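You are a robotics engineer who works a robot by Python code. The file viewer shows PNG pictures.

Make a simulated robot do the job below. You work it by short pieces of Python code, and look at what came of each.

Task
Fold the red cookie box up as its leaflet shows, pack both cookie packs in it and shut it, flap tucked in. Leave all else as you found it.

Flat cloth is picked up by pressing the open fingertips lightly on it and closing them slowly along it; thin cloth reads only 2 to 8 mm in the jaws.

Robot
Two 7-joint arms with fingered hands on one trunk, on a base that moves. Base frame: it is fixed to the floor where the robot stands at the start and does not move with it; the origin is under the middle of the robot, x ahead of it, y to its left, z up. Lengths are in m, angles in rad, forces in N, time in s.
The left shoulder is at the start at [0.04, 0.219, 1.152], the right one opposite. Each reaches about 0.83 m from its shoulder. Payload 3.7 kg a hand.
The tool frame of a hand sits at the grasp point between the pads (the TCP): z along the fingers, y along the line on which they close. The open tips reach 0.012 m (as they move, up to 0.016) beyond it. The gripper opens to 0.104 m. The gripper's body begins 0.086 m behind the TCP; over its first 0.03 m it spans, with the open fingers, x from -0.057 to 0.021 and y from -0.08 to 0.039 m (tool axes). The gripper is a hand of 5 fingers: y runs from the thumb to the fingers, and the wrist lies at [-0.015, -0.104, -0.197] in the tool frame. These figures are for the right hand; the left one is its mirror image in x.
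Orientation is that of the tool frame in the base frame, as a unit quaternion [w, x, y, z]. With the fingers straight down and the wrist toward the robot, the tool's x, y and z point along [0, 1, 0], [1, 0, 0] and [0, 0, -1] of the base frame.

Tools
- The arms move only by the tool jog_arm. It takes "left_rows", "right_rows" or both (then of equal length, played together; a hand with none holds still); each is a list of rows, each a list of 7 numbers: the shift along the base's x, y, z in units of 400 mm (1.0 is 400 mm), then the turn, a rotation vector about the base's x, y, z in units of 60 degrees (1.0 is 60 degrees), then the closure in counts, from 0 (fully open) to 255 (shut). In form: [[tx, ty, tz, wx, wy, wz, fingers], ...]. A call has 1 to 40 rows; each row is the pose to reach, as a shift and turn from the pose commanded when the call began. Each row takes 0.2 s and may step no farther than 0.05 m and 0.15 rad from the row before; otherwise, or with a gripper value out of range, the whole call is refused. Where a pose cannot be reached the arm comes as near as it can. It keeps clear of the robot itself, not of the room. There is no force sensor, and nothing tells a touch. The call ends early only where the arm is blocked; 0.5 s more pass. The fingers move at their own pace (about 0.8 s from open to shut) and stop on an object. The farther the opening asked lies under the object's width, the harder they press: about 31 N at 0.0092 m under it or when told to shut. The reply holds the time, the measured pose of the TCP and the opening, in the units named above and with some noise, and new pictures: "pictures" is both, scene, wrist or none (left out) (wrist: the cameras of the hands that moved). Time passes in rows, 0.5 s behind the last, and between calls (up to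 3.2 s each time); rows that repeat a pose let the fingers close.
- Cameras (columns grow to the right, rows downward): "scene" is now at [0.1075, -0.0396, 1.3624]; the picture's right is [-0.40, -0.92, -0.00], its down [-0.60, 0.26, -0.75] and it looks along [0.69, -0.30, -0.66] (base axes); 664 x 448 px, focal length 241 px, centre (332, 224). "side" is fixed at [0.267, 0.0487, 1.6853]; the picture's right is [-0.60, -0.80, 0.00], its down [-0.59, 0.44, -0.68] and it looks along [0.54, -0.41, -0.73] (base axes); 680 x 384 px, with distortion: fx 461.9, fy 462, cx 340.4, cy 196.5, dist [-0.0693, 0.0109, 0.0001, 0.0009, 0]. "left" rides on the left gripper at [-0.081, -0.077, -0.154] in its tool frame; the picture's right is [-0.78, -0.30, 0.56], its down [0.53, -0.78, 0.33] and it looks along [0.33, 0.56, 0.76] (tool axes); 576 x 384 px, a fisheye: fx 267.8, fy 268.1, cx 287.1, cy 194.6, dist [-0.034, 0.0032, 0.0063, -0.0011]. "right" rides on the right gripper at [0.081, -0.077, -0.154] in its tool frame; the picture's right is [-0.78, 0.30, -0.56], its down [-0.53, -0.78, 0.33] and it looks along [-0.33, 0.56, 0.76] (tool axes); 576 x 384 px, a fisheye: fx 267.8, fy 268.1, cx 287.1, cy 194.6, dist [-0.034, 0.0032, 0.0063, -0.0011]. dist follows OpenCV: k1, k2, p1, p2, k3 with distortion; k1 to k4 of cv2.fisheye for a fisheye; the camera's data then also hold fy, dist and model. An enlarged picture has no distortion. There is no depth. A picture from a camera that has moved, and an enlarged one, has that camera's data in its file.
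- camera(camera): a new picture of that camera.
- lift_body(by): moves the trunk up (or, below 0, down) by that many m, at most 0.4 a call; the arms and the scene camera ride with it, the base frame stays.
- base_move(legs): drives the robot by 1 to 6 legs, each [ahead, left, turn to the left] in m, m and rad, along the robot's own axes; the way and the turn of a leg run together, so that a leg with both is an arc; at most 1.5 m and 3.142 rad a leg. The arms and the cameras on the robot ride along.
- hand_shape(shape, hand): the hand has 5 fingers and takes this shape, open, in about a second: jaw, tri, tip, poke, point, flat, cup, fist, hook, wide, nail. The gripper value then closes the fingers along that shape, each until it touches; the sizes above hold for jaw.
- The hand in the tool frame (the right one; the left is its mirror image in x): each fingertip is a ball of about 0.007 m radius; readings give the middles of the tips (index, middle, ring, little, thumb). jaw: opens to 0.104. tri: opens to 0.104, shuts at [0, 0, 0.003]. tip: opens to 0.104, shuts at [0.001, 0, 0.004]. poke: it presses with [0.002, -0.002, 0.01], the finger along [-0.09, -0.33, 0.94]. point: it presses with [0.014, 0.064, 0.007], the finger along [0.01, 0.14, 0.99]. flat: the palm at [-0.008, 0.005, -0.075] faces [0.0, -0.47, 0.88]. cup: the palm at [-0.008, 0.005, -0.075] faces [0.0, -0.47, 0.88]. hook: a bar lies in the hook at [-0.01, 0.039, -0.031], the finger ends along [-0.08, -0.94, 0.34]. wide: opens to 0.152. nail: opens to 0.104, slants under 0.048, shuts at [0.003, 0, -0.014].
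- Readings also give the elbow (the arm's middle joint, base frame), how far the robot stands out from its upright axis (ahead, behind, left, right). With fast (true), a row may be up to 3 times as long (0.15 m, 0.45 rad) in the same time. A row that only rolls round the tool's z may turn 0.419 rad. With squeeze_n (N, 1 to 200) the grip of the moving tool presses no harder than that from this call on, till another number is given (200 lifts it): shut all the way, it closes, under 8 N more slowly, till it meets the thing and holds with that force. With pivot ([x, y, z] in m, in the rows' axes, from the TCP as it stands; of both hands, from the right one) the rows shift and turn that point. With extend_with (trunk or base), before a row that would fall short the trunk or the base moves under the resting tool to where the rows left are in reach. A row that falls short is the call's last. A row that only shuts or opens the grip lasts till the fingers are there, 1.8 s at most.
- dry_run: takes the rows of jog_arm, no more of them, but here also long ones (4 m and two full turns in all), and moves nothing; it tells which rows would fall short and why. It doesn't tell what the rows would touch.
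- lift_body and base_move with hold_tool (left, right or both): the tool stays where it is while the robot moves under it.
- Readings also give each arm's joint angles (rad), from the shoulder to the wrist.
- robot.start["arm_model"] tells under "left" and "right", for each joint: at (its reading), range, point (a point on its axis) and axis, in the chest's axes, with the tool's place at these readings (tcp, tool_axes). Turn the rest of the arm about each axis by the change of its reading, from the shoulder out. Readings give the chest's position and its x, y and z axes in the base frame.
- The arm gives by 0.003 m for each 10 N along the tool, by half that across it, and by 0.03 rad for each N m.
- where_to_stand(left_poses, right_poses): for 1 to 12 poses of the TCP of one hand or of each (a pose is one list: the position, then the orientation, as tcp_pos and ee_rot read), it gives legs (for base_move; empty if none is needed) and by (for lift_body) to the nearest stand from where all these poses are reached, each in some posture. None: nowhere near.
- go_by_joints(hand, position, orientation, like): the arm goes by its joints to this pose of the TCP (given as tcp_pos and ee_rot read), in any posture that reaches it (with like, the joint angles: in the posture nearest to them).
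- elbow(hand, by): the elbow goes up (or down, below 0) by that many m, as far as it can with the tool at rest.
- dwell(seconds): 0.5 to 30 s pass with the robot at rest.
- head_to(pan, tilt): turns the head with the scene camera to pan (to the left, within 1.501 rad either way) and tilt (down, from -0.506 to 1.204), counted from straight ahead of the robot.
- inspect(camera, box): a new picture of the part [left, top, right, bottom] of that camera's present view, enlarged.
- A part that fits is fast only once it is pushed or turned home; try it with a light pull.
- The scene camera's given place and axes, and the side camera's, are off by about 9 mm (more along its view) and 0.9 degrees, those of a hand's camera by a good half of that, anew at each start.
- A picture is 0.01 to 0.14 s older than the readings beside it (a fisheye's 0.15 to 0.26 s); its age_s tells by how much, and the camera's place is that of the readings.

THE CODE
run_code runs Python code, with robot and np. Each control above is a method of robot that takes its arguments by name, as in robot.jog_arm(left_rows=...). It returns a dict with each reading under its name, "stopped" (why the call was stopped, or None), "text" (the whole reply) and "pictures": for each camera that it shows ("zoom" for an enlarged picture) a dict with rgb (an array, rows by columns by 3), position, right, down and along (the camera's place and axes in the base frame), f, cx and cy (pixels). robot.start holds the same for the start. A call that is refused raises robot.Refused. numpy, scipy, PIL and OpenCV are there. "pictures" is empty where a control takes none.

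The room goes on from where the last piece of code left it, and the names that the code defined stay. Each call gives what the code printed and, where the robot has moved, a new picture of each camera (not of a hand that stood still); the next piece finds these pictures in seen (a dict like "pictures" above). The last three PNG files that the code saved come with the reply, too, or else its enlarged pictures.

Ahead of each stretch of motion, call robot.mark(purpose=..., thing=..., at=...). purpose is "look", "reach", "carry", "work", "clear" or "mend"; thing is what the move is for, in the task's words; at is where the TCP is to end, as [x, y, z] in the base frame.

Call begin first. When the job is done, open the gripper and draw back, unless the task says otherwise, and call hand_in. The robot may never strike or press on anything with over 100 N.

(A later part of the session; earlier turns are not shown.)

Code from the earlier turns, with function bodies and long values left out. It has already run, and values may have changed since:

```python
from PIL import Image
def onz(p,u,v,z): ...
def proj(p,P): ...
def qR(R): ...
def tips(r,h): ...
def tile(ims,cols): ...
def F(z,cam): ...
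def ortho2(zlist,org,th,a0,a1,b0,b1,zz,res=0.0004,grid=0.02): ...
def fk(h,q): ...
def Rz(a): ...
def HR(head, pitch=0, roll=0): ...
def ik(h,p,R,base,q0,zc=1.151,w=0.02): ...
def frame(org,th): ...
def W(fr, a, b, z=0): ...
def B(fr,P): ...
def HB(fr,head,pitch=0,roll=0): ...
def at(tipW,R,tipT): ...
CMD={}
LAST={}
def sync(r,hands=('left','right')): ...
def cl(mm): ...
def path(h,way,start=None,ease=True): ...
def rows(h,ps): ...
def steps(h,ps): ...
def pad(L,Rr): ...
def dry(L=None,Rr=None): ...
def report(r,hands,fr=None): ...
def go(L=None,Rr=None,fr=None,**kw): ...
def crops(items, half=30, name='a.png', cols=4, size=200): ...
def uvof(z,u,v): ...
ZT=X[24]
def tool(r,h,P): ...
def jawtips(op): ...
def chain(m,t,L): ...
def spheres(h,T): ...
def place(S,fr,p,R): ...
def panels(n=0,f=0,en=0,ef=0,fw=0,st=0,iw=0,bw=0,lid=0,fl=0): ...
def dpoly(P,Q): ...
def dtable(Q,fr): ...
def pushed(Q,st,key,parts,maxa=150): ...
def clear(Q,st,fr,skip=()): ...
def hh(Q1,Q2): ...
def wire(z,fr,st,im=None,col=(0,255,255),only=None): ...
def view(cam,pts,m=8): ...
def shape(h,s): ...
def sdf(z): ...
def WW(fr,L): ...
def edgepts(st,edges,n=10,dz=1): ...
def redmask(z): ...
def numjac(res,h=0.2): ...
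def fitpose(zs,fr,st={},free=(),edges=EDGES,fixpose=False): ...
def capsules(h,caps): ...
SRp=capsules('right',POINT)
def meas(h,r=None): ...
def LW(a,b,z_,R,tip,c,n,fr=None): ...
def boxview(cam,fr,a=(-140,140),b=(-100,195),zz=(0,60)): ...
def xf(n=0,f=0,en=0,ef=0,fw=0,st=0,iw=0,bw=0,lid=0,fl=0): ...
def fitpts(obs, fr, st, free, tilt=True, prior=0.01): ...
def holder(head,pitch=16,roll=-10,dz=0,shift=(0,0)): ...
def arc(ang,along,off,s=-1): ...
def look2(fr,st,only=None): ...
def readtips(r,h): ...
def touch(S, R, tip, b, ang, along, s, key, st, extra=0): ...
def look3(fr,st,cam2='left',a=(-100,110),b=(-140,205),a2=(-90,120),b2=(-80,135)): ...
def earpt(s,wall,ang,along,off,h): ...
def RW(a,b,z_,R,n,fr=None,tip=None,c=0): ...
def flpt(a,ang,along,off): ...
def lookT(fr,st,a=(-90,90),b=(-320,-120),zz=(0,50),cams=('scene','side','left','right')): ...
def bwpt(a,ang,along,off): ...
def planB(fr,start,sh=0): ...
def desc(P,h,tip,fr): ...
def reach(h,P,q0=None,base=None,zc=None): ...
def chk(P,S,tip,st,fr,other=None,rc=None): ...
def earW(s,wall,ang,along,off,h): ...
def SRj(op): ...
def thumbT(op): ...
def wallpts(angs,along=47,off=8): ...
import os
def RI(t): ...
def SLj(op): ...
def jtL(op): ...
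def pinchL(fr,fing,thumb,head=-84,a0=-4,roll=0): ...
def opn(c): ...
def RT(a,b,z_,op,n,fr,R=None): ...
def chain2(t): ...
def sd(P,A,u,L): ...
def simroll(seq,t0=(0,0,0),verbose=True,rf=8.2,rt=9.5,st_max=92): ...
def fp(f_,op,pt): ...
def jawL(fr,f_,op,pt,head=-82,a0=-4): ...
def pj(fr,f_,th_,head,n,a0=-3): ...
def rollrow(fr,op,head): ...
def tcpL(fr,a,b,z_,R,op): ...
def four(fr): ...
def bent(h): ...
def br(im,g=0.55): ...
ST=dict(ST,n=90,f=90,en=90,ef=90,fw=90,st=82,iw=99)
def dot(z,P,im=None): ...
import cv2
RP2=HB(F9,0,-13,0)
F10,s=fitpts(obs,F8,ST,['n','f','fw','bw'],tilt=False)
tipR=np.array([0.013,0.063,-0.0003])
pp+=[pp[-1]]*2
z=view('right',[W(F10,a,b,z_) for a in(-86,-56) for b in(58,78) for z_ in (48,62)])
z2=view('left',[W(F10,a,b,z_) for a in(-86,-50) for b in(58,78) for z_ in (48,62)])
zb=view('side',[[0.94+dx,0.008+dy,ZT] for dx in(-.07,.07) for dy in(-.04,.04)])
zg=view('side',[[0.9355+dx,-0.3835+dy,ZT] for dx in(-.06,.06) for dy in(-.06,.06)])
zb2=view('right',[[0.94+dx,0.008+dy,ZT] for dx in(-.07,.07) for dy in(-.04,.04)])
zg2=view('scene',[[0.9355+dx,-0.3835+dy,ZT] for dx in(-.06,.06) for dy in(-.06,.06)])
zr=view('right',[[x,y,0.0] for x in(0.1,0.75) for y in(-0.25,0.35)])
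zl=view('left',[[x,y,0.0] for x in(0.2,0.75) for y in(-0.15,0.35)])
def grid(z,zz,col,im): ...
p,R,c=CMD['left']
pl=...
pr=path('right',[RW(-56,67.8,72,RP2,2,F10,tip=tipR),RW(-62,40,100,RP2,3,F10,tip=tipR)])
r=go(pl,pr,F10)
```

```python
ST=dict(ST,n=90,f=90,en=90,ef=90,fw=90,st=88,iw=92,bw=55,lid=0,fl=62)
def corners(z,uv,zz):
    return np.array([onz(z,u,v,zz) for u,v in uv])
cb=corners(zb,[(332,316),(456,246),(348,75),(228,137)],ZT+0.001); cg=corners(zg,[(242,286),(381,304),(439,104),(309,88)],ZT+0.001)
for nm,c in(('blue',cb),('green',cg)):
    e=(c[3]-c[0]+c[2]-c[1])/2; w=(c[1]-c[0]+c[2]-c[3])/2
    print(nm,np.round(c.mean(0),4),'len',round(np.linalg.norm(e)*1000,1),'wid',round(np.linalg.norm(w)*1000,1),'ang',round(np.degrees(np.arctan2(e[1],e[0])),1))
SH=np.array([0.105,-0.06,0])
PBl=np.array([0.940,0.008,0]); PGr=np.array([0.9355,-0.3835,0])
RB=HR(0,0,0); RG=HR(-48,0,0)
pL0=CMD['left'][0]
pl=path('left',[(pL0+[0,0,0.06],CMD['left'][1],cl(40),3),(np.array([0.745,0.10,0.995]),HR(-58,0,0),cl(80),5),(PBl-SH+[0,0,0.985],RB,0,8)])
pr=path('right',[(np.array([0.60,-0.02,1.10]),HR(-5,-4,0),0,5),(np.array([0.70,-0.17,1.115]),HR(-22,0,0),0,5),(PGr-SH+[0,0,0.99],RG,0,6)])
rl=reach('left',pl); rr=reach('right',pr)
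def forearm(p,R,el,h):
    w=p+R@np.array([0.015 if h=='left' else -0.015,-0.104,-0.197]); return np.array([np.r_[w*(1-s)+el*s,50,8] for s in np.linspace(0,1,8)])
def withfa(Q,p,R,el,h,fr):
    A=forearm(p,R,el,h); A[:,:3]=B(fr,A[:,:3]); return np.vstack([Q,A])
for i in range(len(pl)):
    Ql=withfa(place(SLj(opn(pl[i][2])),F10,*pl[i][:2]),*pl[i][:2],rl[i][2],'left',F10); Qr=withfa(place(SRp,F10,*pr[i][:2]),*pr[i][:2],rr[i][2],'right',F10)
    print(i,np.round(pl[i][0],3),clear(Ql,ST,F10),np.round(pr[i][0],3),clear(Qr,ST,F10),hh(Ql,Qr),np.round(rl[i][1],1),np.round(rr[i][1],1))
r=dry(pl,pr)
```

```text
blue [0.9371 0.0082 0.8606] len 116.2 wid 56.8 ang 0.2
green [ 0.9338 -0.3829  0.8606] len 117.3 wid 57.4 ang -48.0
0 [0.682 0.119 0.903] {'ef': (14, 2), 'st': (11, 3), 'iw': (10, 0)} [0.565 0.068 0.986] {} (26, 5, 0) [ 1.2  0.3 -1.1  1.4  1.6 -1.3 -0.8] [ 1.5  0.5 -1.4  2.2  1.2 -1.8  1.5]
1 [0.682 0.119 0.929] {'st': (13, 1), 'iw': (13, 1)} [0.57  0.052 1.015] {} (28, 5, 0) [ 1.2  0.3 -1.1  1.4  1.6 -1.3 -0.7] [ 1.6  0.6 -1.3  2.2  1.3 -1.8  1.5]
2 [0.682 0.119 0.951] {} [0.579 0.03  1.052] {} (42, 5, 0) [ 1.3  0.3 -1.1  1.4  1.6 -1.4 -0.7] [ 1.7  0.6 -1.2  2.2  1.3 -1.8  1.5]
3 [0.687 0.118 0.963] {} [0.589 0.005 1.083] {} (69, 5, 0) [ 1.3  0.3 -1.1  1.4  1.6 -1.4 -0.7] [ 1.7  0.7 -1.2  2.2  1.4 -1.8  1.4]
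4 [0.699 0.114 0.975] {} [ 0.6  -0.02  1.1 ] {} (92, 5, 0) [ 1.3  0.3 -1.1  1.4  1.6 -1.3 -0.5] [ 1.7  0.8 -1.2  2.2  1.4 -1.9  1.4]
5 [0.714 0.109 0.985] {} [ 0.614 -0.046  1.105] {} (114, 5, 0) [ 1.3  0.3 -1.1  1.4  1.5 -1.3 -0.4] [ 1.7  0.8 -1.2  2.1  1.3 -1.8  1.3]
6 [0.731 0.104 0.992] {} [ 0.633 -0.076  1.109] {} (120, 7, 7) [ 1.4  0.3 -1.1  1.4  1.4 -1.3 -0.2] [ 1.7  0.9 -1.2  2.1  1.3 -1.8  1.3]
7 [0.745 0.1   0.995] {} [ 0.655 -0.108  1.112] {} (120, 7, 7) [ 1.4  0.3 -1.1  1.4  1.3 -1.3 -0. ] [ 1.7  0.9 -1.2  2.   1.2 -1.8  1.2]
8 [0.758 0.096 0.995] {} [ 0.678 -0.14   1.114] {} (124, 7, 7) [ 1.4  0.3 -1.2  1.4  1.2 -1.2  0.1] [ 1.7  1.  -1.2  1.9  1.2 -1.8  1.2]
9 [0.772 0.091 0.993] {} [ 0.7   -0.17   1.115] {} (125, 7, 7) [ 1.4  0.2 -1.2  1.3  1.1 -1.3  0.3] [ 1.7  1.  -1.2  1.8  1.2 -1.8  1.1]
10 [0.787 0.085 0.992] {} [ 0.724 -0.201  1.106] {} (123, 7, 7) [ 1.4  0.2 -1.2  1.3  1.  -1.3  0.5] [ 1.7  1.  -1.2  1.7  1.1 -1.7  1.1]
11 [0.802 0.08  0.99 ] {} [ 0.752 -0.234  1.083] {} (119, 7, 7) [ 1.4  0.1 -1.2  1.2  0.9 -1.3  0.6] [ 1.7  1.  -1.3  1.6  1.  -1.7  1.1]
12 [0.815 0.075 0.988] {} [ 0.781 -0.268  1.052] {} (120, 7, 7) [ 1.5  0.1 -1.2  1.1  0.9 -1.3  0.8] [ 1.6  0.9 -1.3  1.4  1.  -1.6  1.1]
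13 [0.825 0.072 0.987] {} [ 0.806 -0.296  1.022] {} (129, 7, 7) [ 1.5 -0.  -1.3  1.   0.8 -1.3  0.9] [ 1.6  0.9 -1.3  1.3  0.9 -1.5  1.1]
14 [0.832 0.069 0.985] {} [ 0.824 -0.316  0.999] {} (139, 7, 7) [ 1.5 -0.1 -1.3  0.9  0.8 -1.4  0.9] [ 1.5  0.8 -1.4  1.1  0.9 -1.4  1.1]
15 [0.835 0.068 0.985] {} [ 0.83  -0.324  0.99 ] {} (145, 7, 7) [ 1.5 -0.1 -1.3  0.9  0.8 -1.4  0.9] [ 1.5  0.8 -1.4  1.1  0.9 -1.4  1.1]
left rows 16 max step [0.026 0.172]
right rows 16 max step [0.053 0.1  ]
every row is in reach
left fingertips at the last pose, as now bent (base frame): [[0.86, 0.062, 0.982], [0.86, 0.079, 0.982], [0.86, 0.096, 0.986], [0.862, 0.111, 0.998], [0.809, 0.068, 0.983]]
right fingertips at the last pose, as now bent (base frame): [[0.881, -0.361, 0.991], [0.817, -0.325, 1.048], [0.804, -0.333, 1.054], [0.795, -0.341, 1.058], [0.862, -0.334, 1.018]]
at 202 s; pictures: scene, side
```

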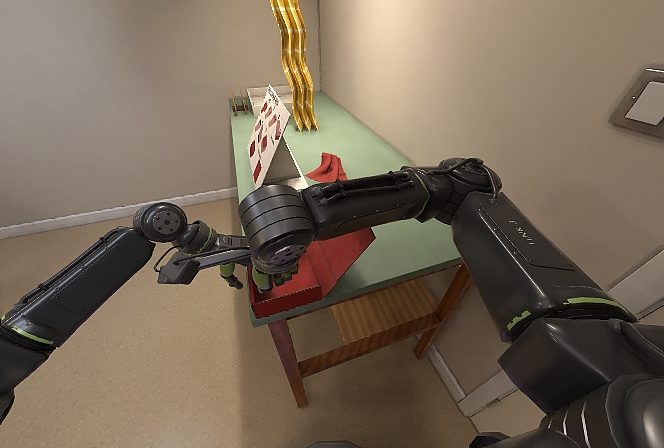

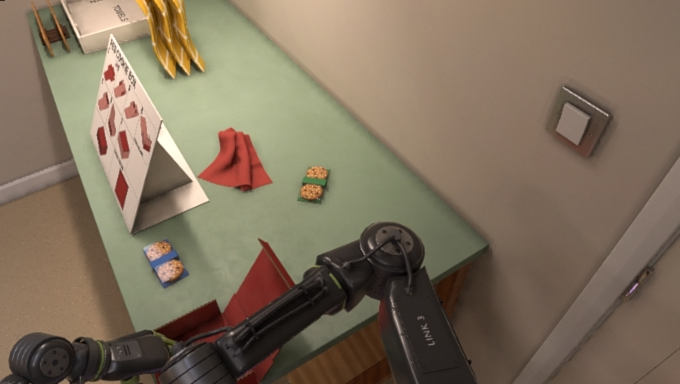

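```python
PBl=np.array([0.9380,0.0082,0]); PGr=np.array([0.9345,-0.3832,0])
pl=path('left',[(pL0+[0,0,0.06],CMD['left'][1],cl(40),3),(np.array([0.735,0.10,0.99]),HR(-62,0,0),cl(80),6),(PBl-SH+[-0.025,-0.004,0.975],RB,0,10)])
pr=path('right',[(np.array([0.60,-0.02,1.10]),HR(-5,-4,0),0,5),(np.array([0.70,-0.17,1.115]),HR(-22,0,0),0,6),(PGr-SH+[0,0,0.975],RG,0,8)])
r=dry(pl,pr)
if 'every row' in r['text']:
    robot.mark(purpose='reach',thing='both cookie packs',at=(PBl+[0,0,ZT+0.008]).tolist())
    r=go(pl,pr)
    r=shape('left','wide'); r=shape('right','wide')
    print(r['left_fingertips'],r['stands out'],r['left_elbow'],r['right_elbow'])
    zs=lookT(F10,ST,a=(-90,90),b=(-75,80),zz=(0,60))
```

```text
left rows 19 max step [0.027 0.144]
right rows 19 max step [0.044 0.075]
every row is in reach
left fingertips at the last pose, as now bent (base frame): [[0.833, 0.058, 0.972], [0.833, 0.075, 0.972], [0.833, 0.092, 0.976], [0.835, 0.107, 0.988], [0.782, 0.064, 0.973]]
right fingertips at the last pose, as now bent (base frame): [[0.88, -0.361, 0.976], [0.816, -0.324, 1.033], [0.803, -0.332, 1.039], [0.794, -0.34, 1.043], [0.861, -0.334, 1.003]]
["left joints allow a turn about the tool's z of: [1.396, -0.873]", "right joints allow a turn about the tool's z of: [0.873, -1.571]"]
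left tcp [0.8076 0.0636 0.9766] err mm [-0.4 -0.6  1.6] rot err deg [-0.1 -0.1  0. ] w 0.0969 q [ 1.46  0.01 -1.3   1.13  0.78 -1.44  1.06] elb [0.55 0.33 1.12]
right tcp [ 0.8251 -0.3234  0.9751] err mm [-4.4 -0.2  0.1] rot err deg [-0.1 -0.1  0.1] w 0.0961 q [ 1.57  0.85 -1.49  1.16  0.94 -1.37  1.18] elb [ 0.46 -0.32  1.15]
wide None [[-0.0064, 0.0819, -0.0139], [0.0106, 0.081, -0.0111], [0.0272, 0.0791, -0.0141], [0.0442, 0.0725, -0.0323], [-0.0006, -0.0824, -0.0136]] 0.1508
wide None [[0.0056, 0.0823, -0.0139], [-0.0116, 0.076, -0.0096], [-0.0282, 0.0777, -0.0125], [-0.0467, 0.0671, -0.0274], [0.004, -0.0808, -0.0117]] 0.1267
[[-0.0061, 0.0828, -0.0141], [0.0106, 0.0838, -0.013], [0.0273, 0.0848, -0.0167], [0.0456, 0.0762, -0.0355], [0.0, -0.0836, -0.0145]] [0.714, 0.349, 0.275, 0.538] [0.5484, 0.3275, 1.1217] [0.4559, -0.3211, 1.1543]
Traceback (most recent call last):
  File "code143", line 11, in <module>
    zs=lookT(F10,ST,a=(-90,90),b=(-75,80),zz=(0,60))
  File "code67", line 7, in lookT
    zs={c:view(c,[W(fr,x,y,z_) for x in a for y in b for z_ in zz]) for c in cams}
          ~~~~^^^^^^^^^^^^^^^^^^^^^^^^^^^^^^^^^^^^^^^^^^^^^^^^^^^^^
  File "code23", line 18, in view
    return F(zoom(cam,[lo[0],lo[1],hi[0],hi[1]]),cam)
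             ~~~~^^^^^^^^^^^^^^^^^^^^^^^^^^^^^^^
  File "code4", line 3, in zoom
    z=robot.inspect(camera=cam,box=[int(b) for b in box])['pictures']['zoom']
      ~~~~~~~~~~~~~^^^^^^^^^^^^^^^^^^^^^^^^^^^^^^^^^^^^^^
Refused: 393 is not a number from 0 to 384
at 209 s; pictures: scene, right, left, side, 775_zoom.png, 777_zoom.png, 779_zoom.png
```

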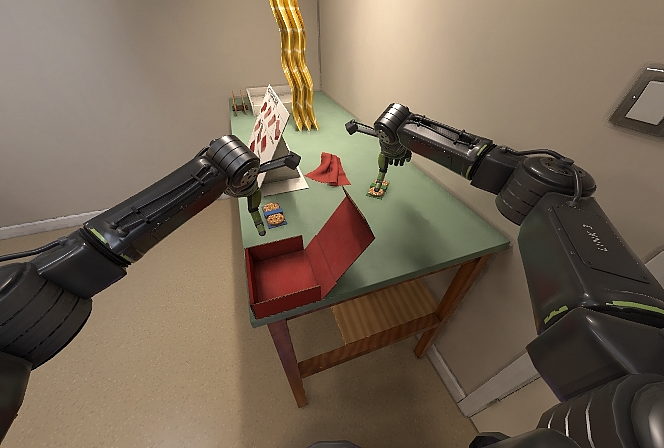

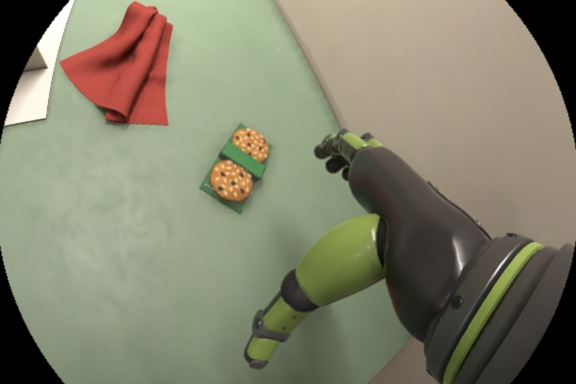

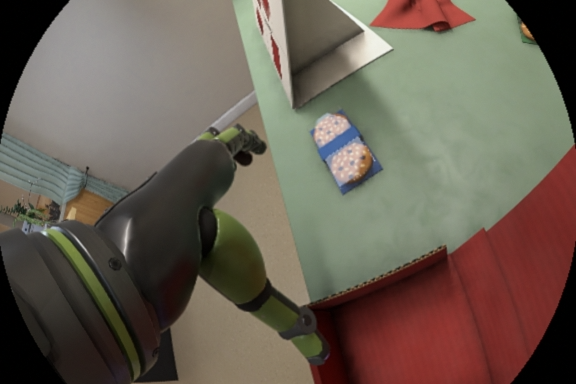

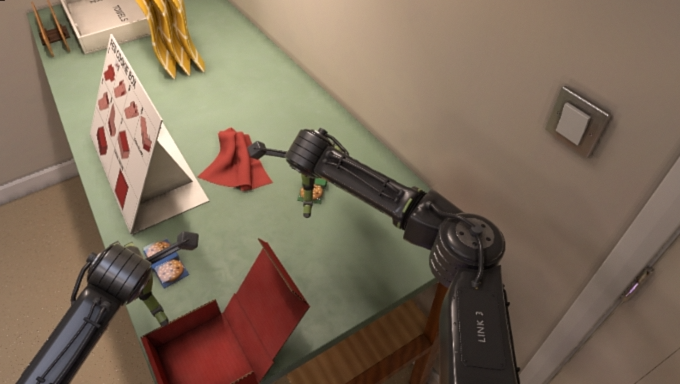

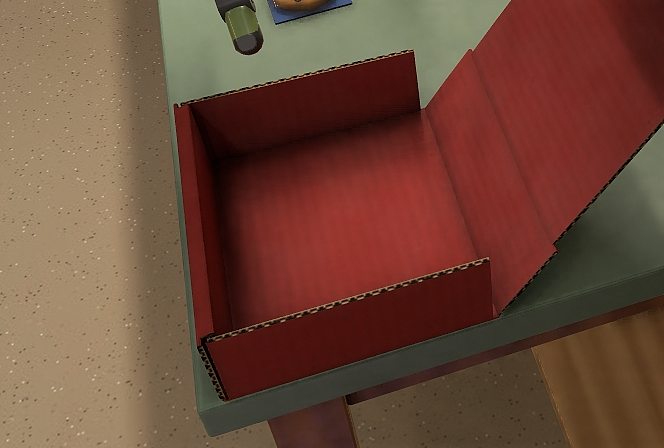

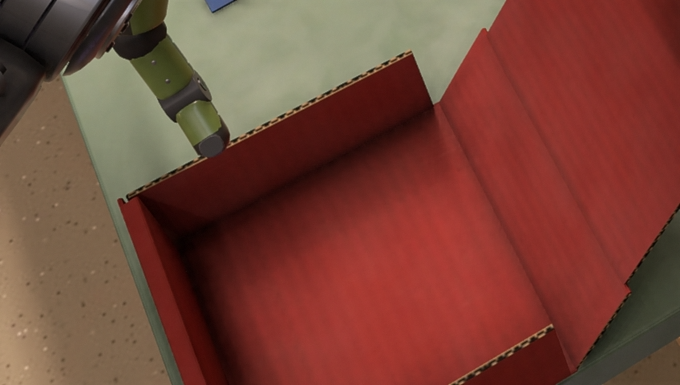

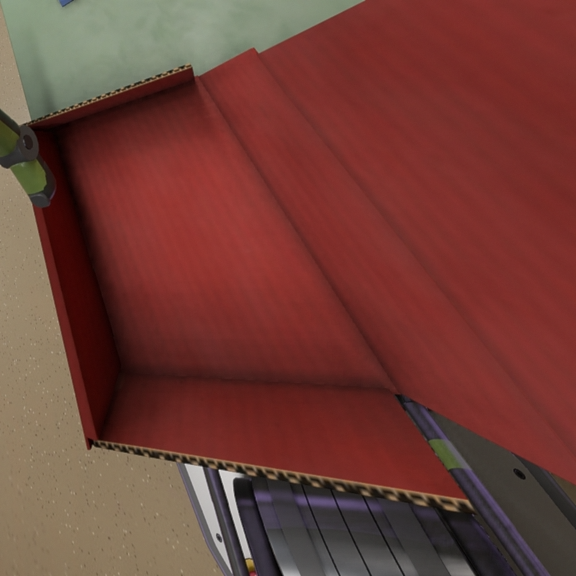

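```python
z=view('scene',[W(F10,a,b,z_) for a in(-30,85) for b in(50,78) for z_ in (0,58)]);z2=view('side',[W(F10,a,b,z_) for a in(20,85) for b in(50,78) for z_ in (0,58)])
z3=view('left',[W(F10,a,b,z_) for a in(-85,85) for b in(55,75) for z_ in (0,58)]);z4=view('left',[W(F10,a,b,z_) for a in(20,70) for b in(55,70) for z_ in (0,12)])
def st_(im): 
    x=im.astype(float); g=x[...,0]; hi=np.percentile(g,80); return np.clip(255*(x/hi/1.2)**0.6,0,255).astype(np.uint8)
Image.fromarray(tile([st_(x['rgb']) for x in (z,z2,z3,z4)],2)).save('a.png')
Image.fromarray(tile([wire(x,F10,dict(ST,st=90,iw=90)) for x in (z,z2,z3,z4)],2)).save('b.png')
```

```text
at 209 s; pictures: a.png, b.png
```

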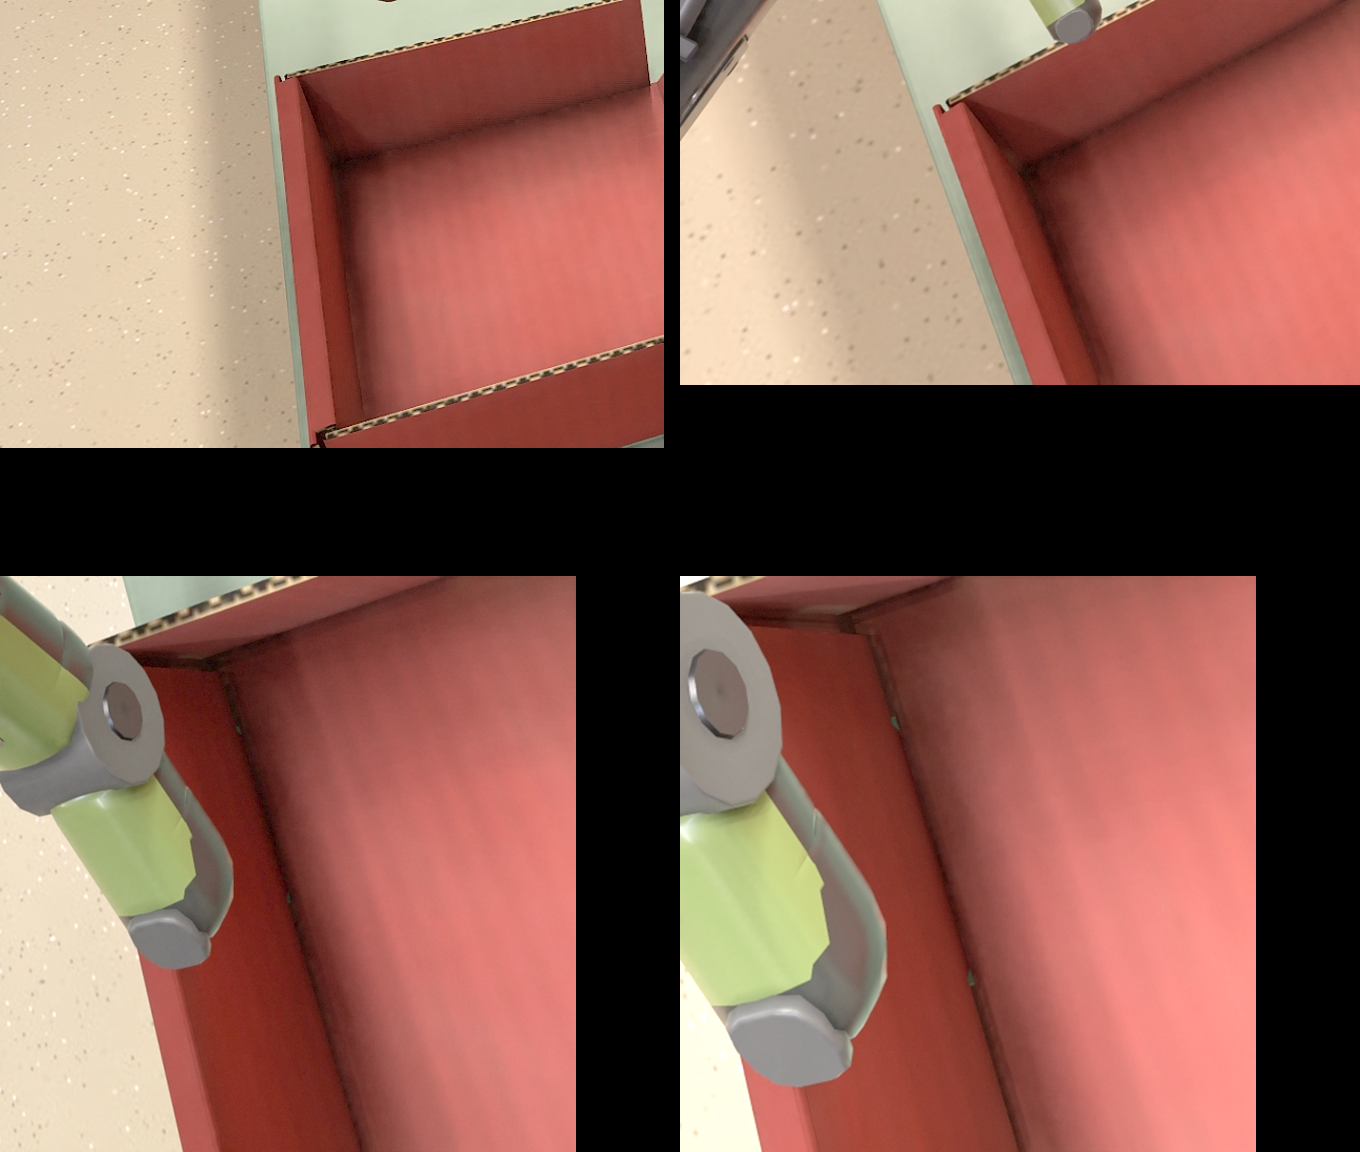

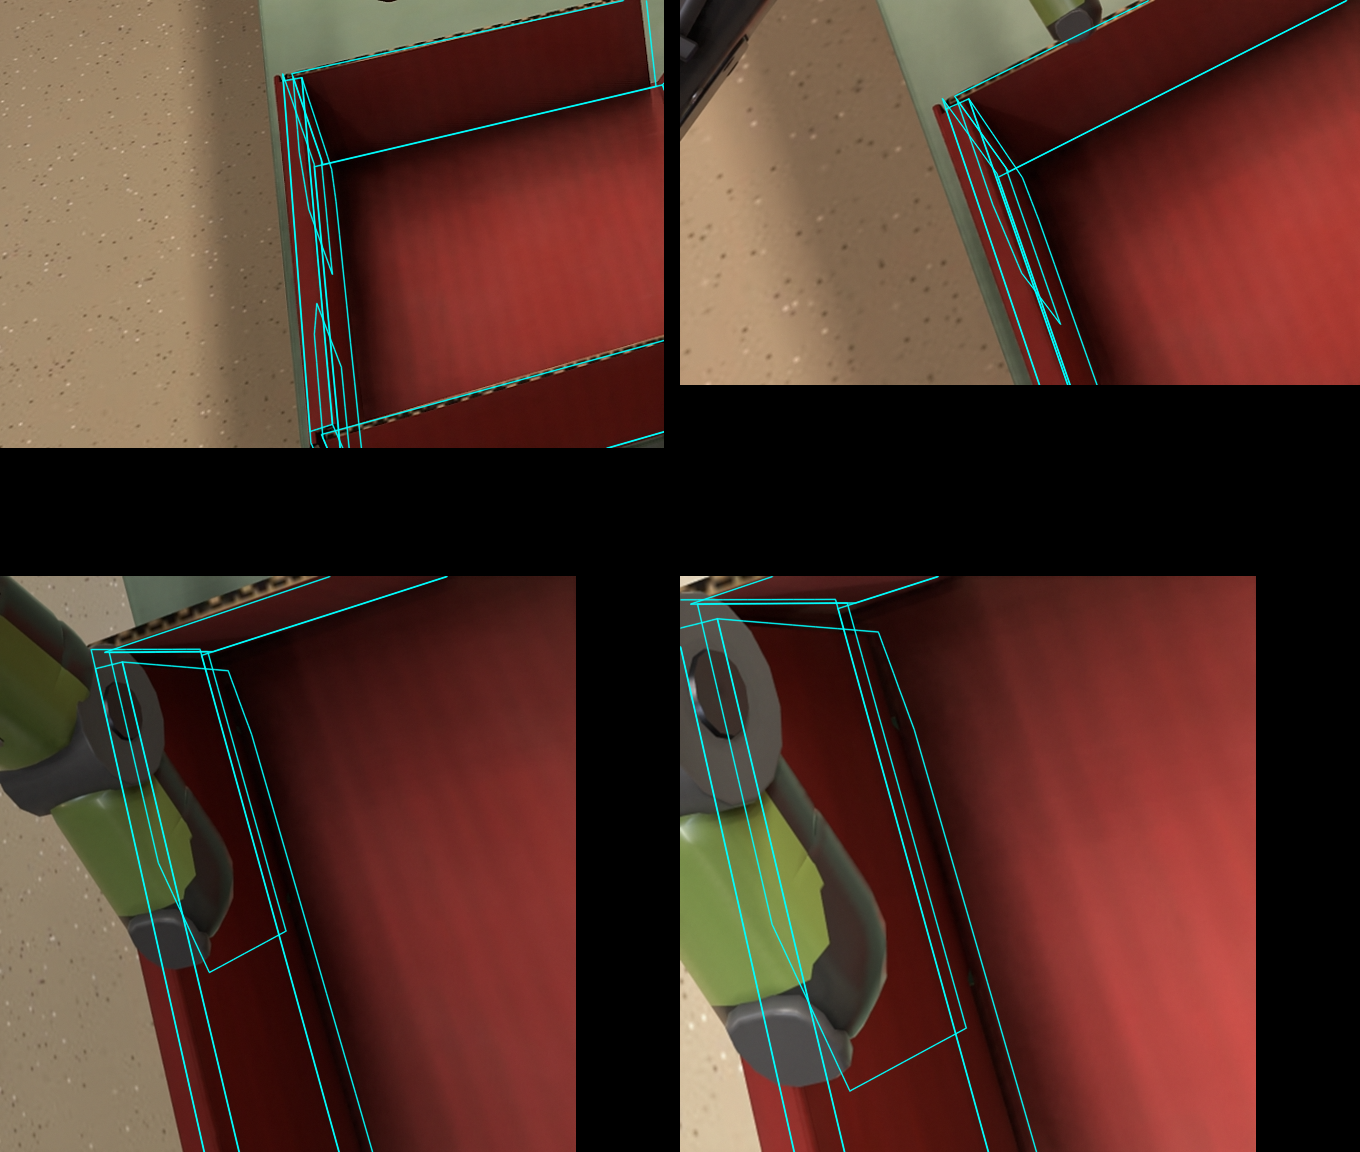

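```python
robot.mark(purpose='reach',thing='both cookie packs',at=(PBl+[0,0,0.975]).tolist())
r=robot.base_move(legs=[[0.105,-0.06,0.0]]); LAST['r']=r; sync(r)
print(r['stopped'],r['robot x, y, heading'],r['left_tcp_pos'],r['right_tcp_pos'],r['chest position'])
print(r['left_fingertips'],r['right_fingertips'])
def pk(cam,P,ang):
    Rr=Rz(np.radians(ang)); C=np.array([P+Rr@np.array([sx*0.0585,sy*0.0285,0])+[0,0,ZT+0.001] for sx,sy in((-1,1),(-1,-1),(1,-1),(1,1))])
    z=view(cam,np.vstack([C,C+[0,0,0.018]]),m=14); im=z['rgb'].copy()
    for zz in (0,0.016): cv2.polylines(im,[np.int32(proj(z,C+[0,0,zz]))],True,(0,255,255),1)
    return z,im
zb,ib=pk('left',PBl,0.2); zg,ig=pk('right',PGr,-48)
Image.fromarray(tile([zb['rgb'],ib,zg['rgb'],ig],2)).save('a.png'); os.remove('b.png')
```

```text
None [0.2948, 0.061, 0.007] [0.9144, 0.0039, 0.9771] [0.9309, -0.3821, 0.9757] [0.3013, 0.061, 1.1528]
[[-0.0061, 0.0828, -0.0141], [0.0106, 0.0838, -0.013], [0.0273, 0.0848, -0.0167], [0.0456, 0.0762, -0.0355], [0.0, -0.0836, -0.0145]] [[0.0057, 0.083, -0.015], [-0.0114, 0.0826, -0.0134], [-0.0273, 0.084, -0.0171], [-0.0455, 0.0782, -0.0381], [0.0, -0.0844, -0.015]]
at 211 s; pictures: scene, right, left, side, a.png
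```

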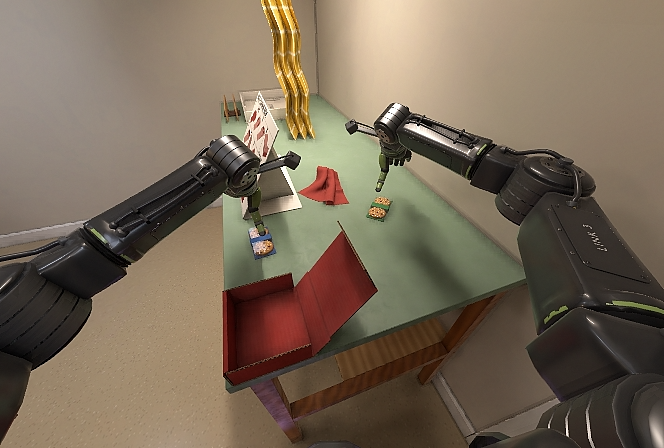

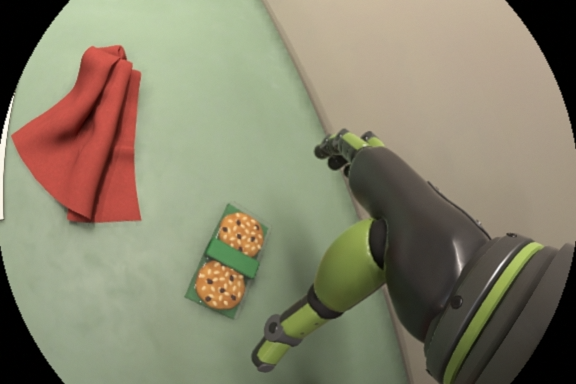

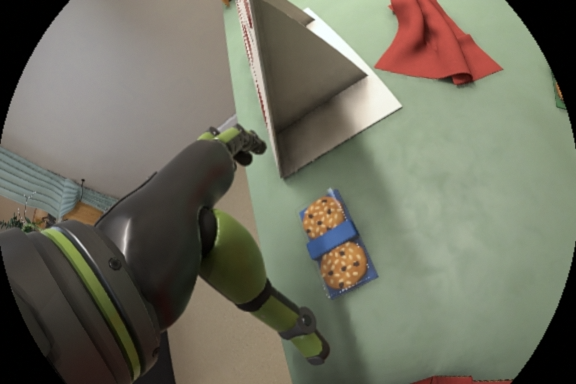

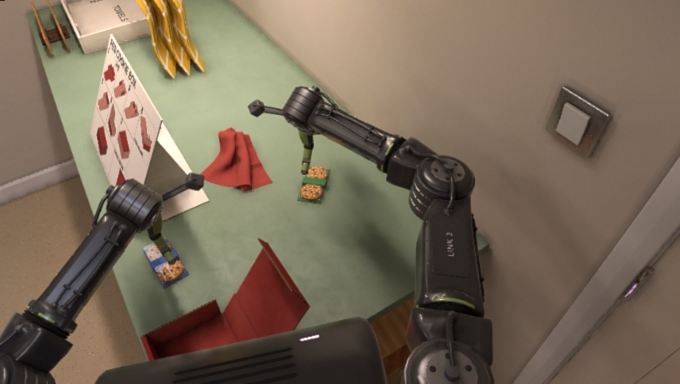

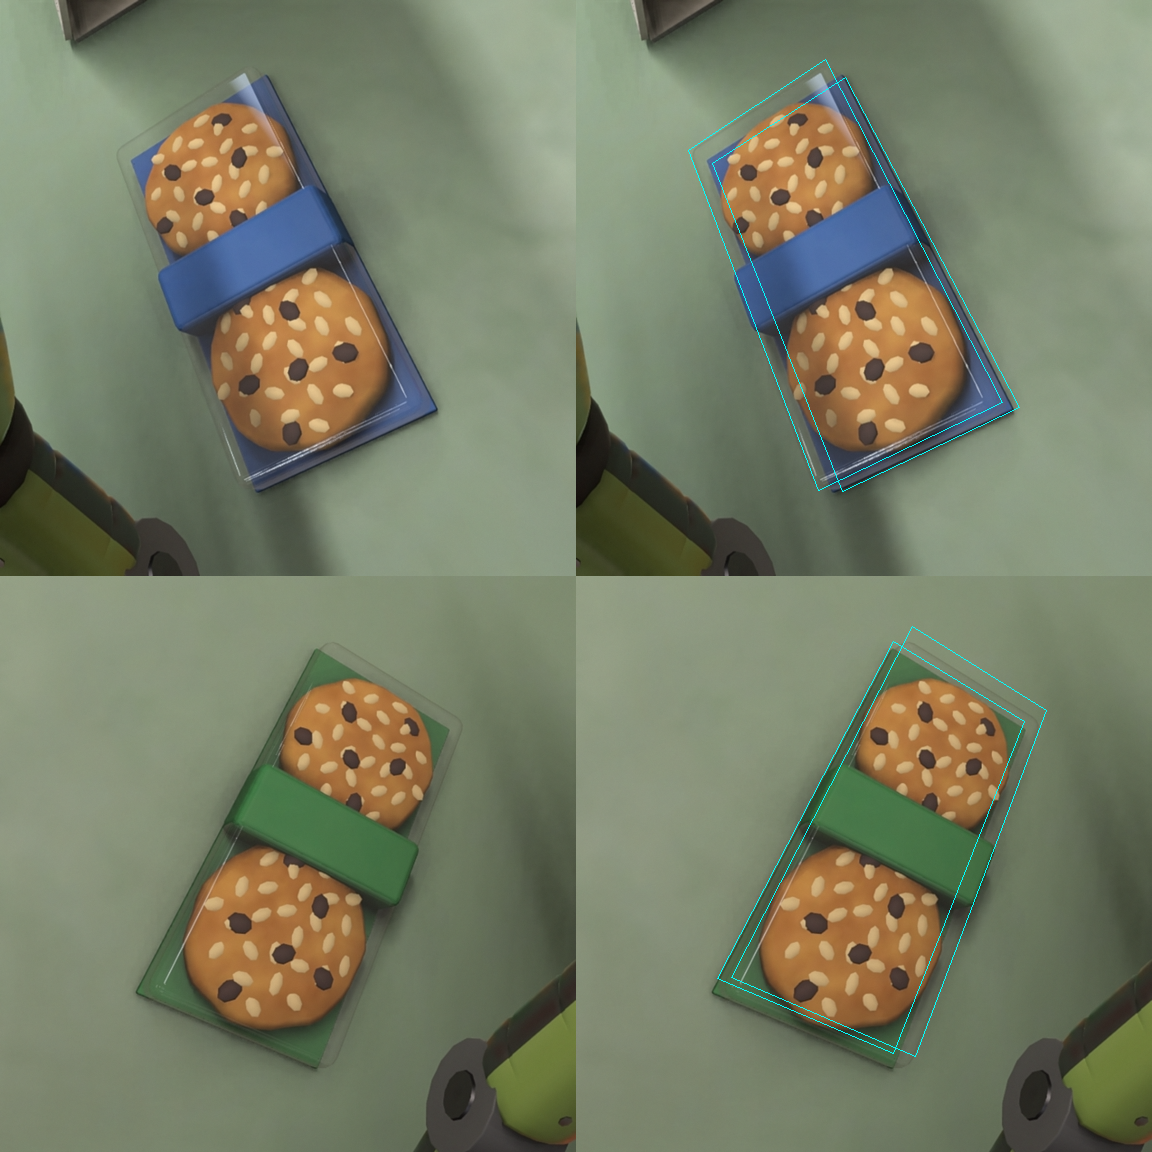

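```python
import inspect as _ins
from PIL import Image
ims=[]
for c in ['scene','side','left','right']:
    rr=robot.camera(camera=c)
    p=rr['pictures'][c]
    globals()['cam_'+c]=p
    ims.append(p['rgb'])
H=448+384;Wd=680+680
cv=np.zeros((H,Wd,3),np.uint8)
cv[:448,:664]=ims[0];cv[:384,680:1360]=ims[1];cv[448:,:576]=ims[2];cv[448:,680:680+576]=ims[3]
Image.fromarray(cv).save('a.png')
import dis
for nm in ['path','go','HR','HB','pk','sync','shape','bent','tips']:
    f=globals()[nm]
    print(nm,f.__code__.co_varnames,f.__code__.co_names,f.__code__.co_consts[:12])
```

```text
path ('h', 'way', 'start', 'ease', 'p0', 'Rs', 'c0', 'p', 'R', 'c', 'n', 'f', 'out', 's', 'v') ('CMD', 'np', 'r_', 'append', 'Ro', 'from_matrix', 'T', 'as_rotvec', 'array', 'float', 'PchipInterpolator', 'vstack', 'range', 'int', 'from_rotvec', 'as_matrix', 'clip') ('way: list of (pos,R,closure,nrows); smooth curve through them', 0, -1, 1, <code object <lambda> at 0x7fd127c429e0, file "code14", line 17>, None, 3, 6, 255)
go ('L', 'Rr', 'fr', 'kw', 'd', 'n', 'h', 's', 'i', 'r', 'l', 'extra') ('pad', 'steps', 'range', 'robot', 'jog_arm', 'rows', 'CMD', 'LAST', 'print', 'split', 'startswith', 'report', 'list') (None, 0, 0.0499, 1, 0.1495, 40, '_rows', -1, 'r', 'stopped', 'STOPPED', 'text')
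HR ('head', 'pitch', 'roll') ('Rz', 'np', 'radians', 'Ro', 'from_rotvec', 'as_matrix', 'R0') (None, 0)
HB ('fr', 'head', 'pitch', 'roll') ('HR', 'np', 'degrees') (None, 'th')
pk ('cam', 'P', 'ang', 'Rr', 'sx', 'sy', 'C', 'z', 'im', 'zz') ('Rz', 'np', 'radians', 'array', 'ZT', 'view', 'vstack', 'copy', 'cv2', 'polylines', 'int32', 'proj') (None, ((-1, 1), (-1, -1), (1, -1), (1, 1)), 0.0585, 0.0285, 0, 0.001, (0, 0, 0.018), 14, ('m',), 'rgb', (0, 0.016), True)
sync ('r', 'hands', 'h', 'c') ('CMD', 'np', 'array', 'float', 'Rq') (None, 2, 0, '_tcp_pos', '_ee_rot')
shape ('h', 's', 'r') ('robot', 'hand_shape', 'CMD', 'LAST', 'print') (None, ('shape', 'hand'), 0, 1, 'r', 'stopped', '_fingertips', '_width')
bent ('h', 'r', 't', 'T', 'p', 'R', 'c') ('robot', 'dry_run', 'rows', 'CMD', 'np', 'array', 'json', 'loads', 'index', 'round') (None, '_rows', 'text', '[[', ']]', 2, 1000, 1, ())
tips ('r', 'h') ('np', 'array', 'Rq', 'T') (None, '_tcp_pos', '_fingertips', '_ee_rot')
at 211 s; pictures: a.png
```

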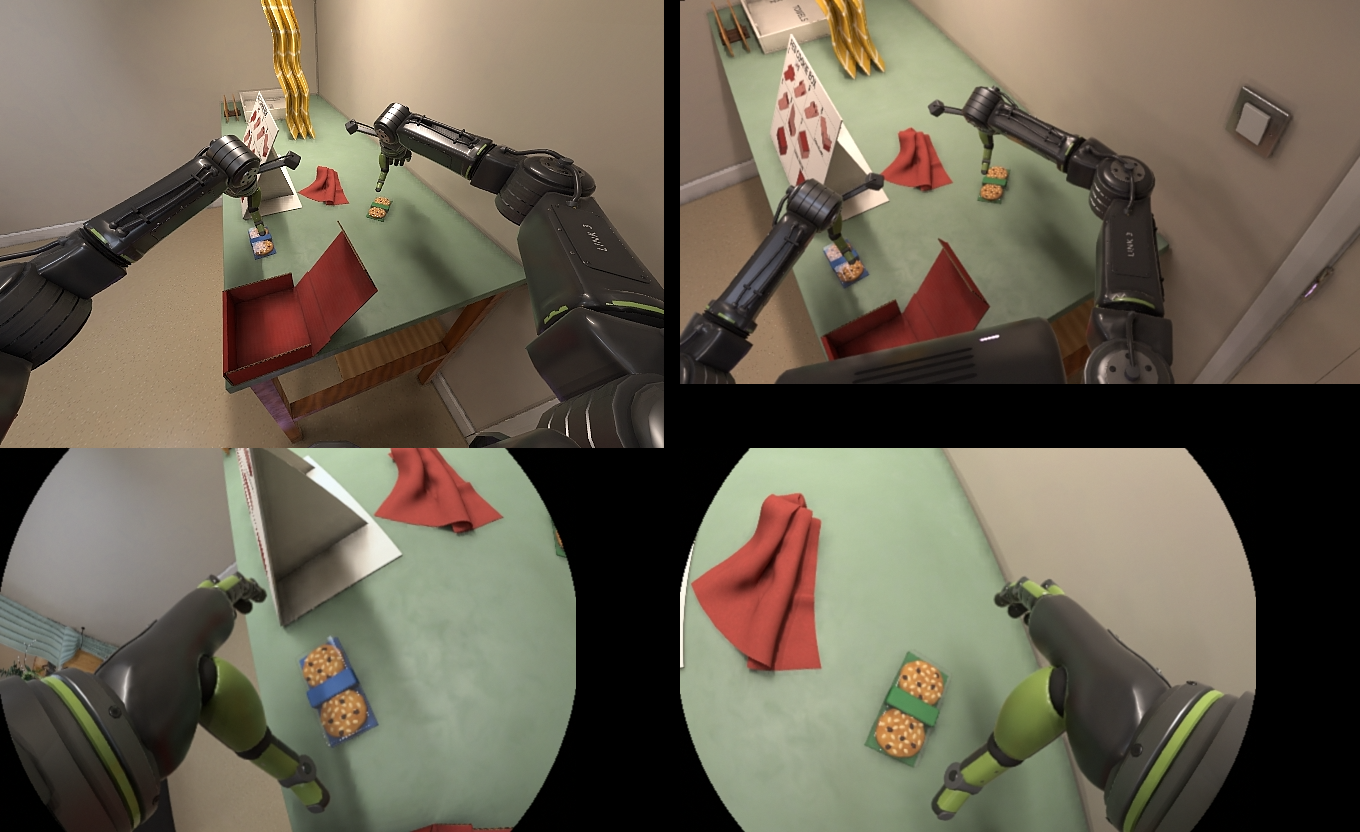

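```python
print(PBl,PGr)
o1=pk('left',PBl,0.2); o2=pk('right',PGr,-48)
print(type(o1), [type(x) for x in o1] if isinstance(o1,tuple) else None)
```

```text
[0.938  0.0082 0.    ] [ 0.9345 -0.3832  0.    ]
<class 'tuple'> [<class 'dict'>, <class 'numpy.ndarray'>]
at 211 s; pictures: 801_zoom.png, 803_zoom.png
```

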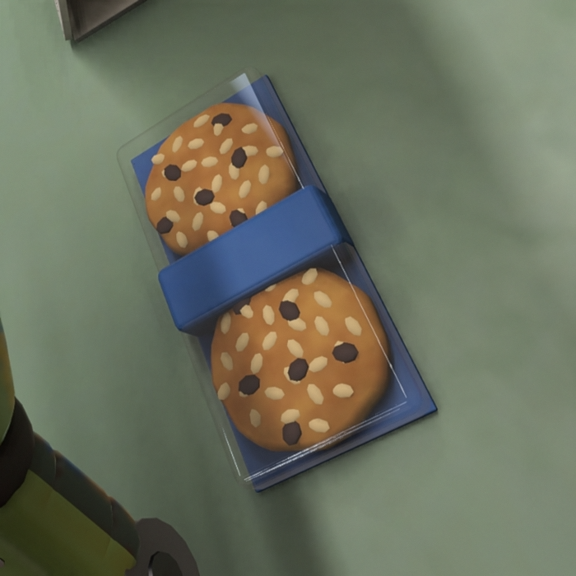

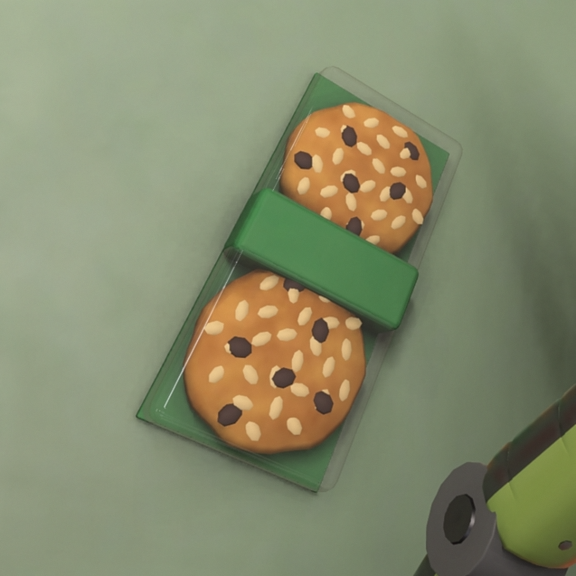

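```python
cw=lambda mm:int(round(255*(1-mm/152)))
RB=HR(0.2,0,0); RG=HR(-48,0,0)
cB=np.array([0.938,0.009,0]); cG=np.array([0.933,-0.382,0])
zg_=ZT+0.0075
pB=cB-0.0095*RB[:,0]; pB[2]=zg_
pG=cG+0.0095*RG[:,0]; pG[2]=zg_
print(pB,pG)
L=path('left',[(pB+[0,0,0.045],RB,cw(140),4),(pB,RB,cw(138),4)])
Rr=path('right',[(pG+[0,0,0.045],RG,cw(140),4),(pG,RG,cw(138),4)])
print(dry(L,Rr))
print(reach('left',(pB,RB)) if False else '')
```

```text
[ 0.938  -0.0005  0.8671] [ 0.9401 -0.3756  0.8671]
left rows 8 max step [0.023 0.001]
right rows 8 max step [0.021 0.001]
every row is in reach
left fingertips at the last pose, as now bent (base frame): [[1.02, -0.006, 0.88], [1.02, 0.011, 0.879], [1.021, 0.027, 0.883], [1.013, 0.045, 0.901], [0.854, 0.0, 0.881]]
right fingertips at the last pose, as now bent (base frame): [[1.001, -0.434, 0.882], [0.988, -0.445, 0.88], [0.976, -0.457, 0.884], [0.959, -0.465, 0.905], [0.884, -0.314, 0.882]]
{'stopped': None, 'text': 'every row is in reach\nleft fingertips at the last pose, as now bent (base frame): [[1.02, -0.006, 0.88], [1.02, 0.011, 0.879], [1.021, 0.027, 0.883], [1.013, 0.045, 0.901], [0.854, 0.0, 0.881]]\nright fingertips at the last pose, as now bent (base frame): [[1.001, -0.434, 0.882], [0.988, -0.445, 0.88], [0.976, -0.457, 0.884], [0.959, -0.465, 0.905], [0.884, -0.314, 0.882]]', 'every row is in reach': '', 'left fingertips at the last pose, as now bent (base frame)': [[1.02, -0.006, 0.88], [1.02, 0.011, 0.879], [1.021, 0.027, 0.883], [1.013, 0.045, 0.901], [0.854, 0.0, 0.881]], 'right fingertips at the last pose, as now bent (base frame)': [[1.001, -0.434, 0.882], [0.988, -0.445, 0.88], [0.976, -0.457, 0.884], [0.959, -0.465, 0.905], [0.884, -0.314, 0.882]], 'pictures': {}}
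at 211 s; pictures: scene, side
```

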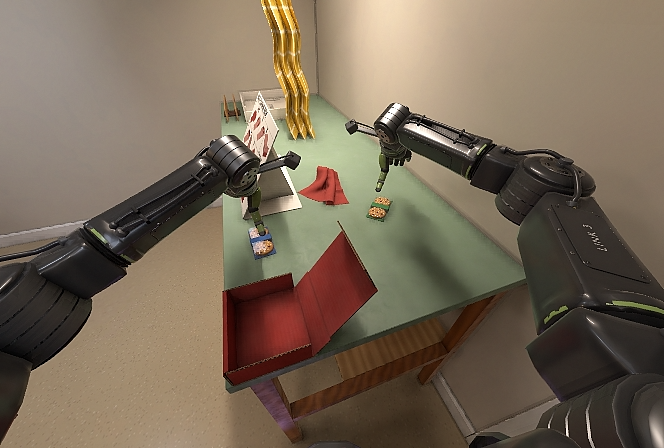

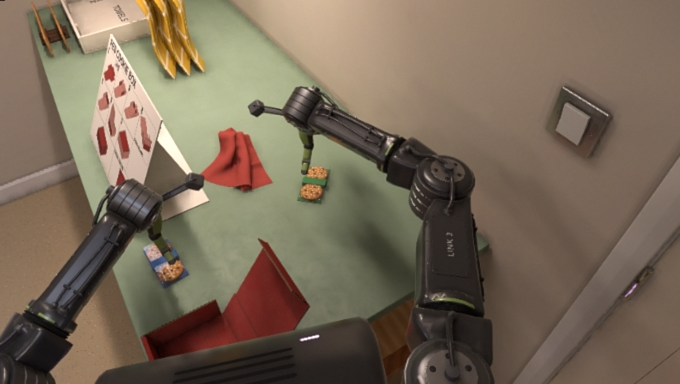

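```python
robot.mark(purpose='reach',thing='both cookie packs',at=[float(v) for v in pB])
r=go(L,Rr)
for h in ['left','right']:
    print(h,r[h+'_tcp_pos'],r[h+'_width'],r[h+'_fingertips'])
    print(np.round(tips(r,h),4))
z1,i1=pk('left',cB,0.2); z2,i2=pk('right',cG,-48)
Image.fromarray(np.hstack([i1,i2])).save('a.png')
```

```text
["left joints allow a turn about the tool's z of: [1.047, -0.524]", "right joints allow a turn about the tool's z of: [0.698, -1.396]"]
left tcp [ 0.9387 -0.0005  0.8636] err mm [ 0.7 -0.  -3.5] rot err deg [-0.2 -0.2 -0.2] w 0.1404 q [ 1.36 -0.06 -1.5   0.9   0.78 -1.15  1.1 ] elb [0.65 0.25 1.09]
right tcp [ 0.9411 -0.3761  0.8661] err mm [ 1.  -0.5 -1. ] rot err deg [ 0.1  0.  -0.1] w 0.1394 q [ 1.38  0.78 -1.51  1.05  0.87 -1.19  1.28] elb [ 0.57 -0.37  1.11]
left [0.9387, -0.0005, 0.8636] 0.1404 [[-0.0052, 0.0755, -0.008], [0.0108, 0.0768, -0.0073], [0.0276, 0.077, -0.0119], [0.0437, 0.0718, -0.0316], [0.0007, -0.0762, -0.0075]]
[[ 1.0142 -0.0057  0.8718]
 [ 1.0155  0.0103  0.8711]
 [ 1.0157  0.0271  0.8756]
 [ 1.0104  0.0433  0.8953]
 [ 0.8625  0.0002  0.8709]]
right [0.9411, -0.3761, 0.8661] 0.1394 [[0.0064, 0.0758, -0.0083], [-0.0108, 0.0761, -0.0084], [-0.0277, 0.0789, -0.0116], [-0.0436, 0.0734, -0.0318], [0.0, -0.0769, -0.0091]]
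[[ 0.9965 -0.4282  0.8743]
 [ 0.9839 -0.4399  0.8744]
 [ 0.9732 -0.4533  0.8775]
 [ 0.9578 -0.4599  0.8977]
 [ 0.8897 -0.3189  0.8753]]
at 213 s; pictures: scene, right, left, side, a.png
```

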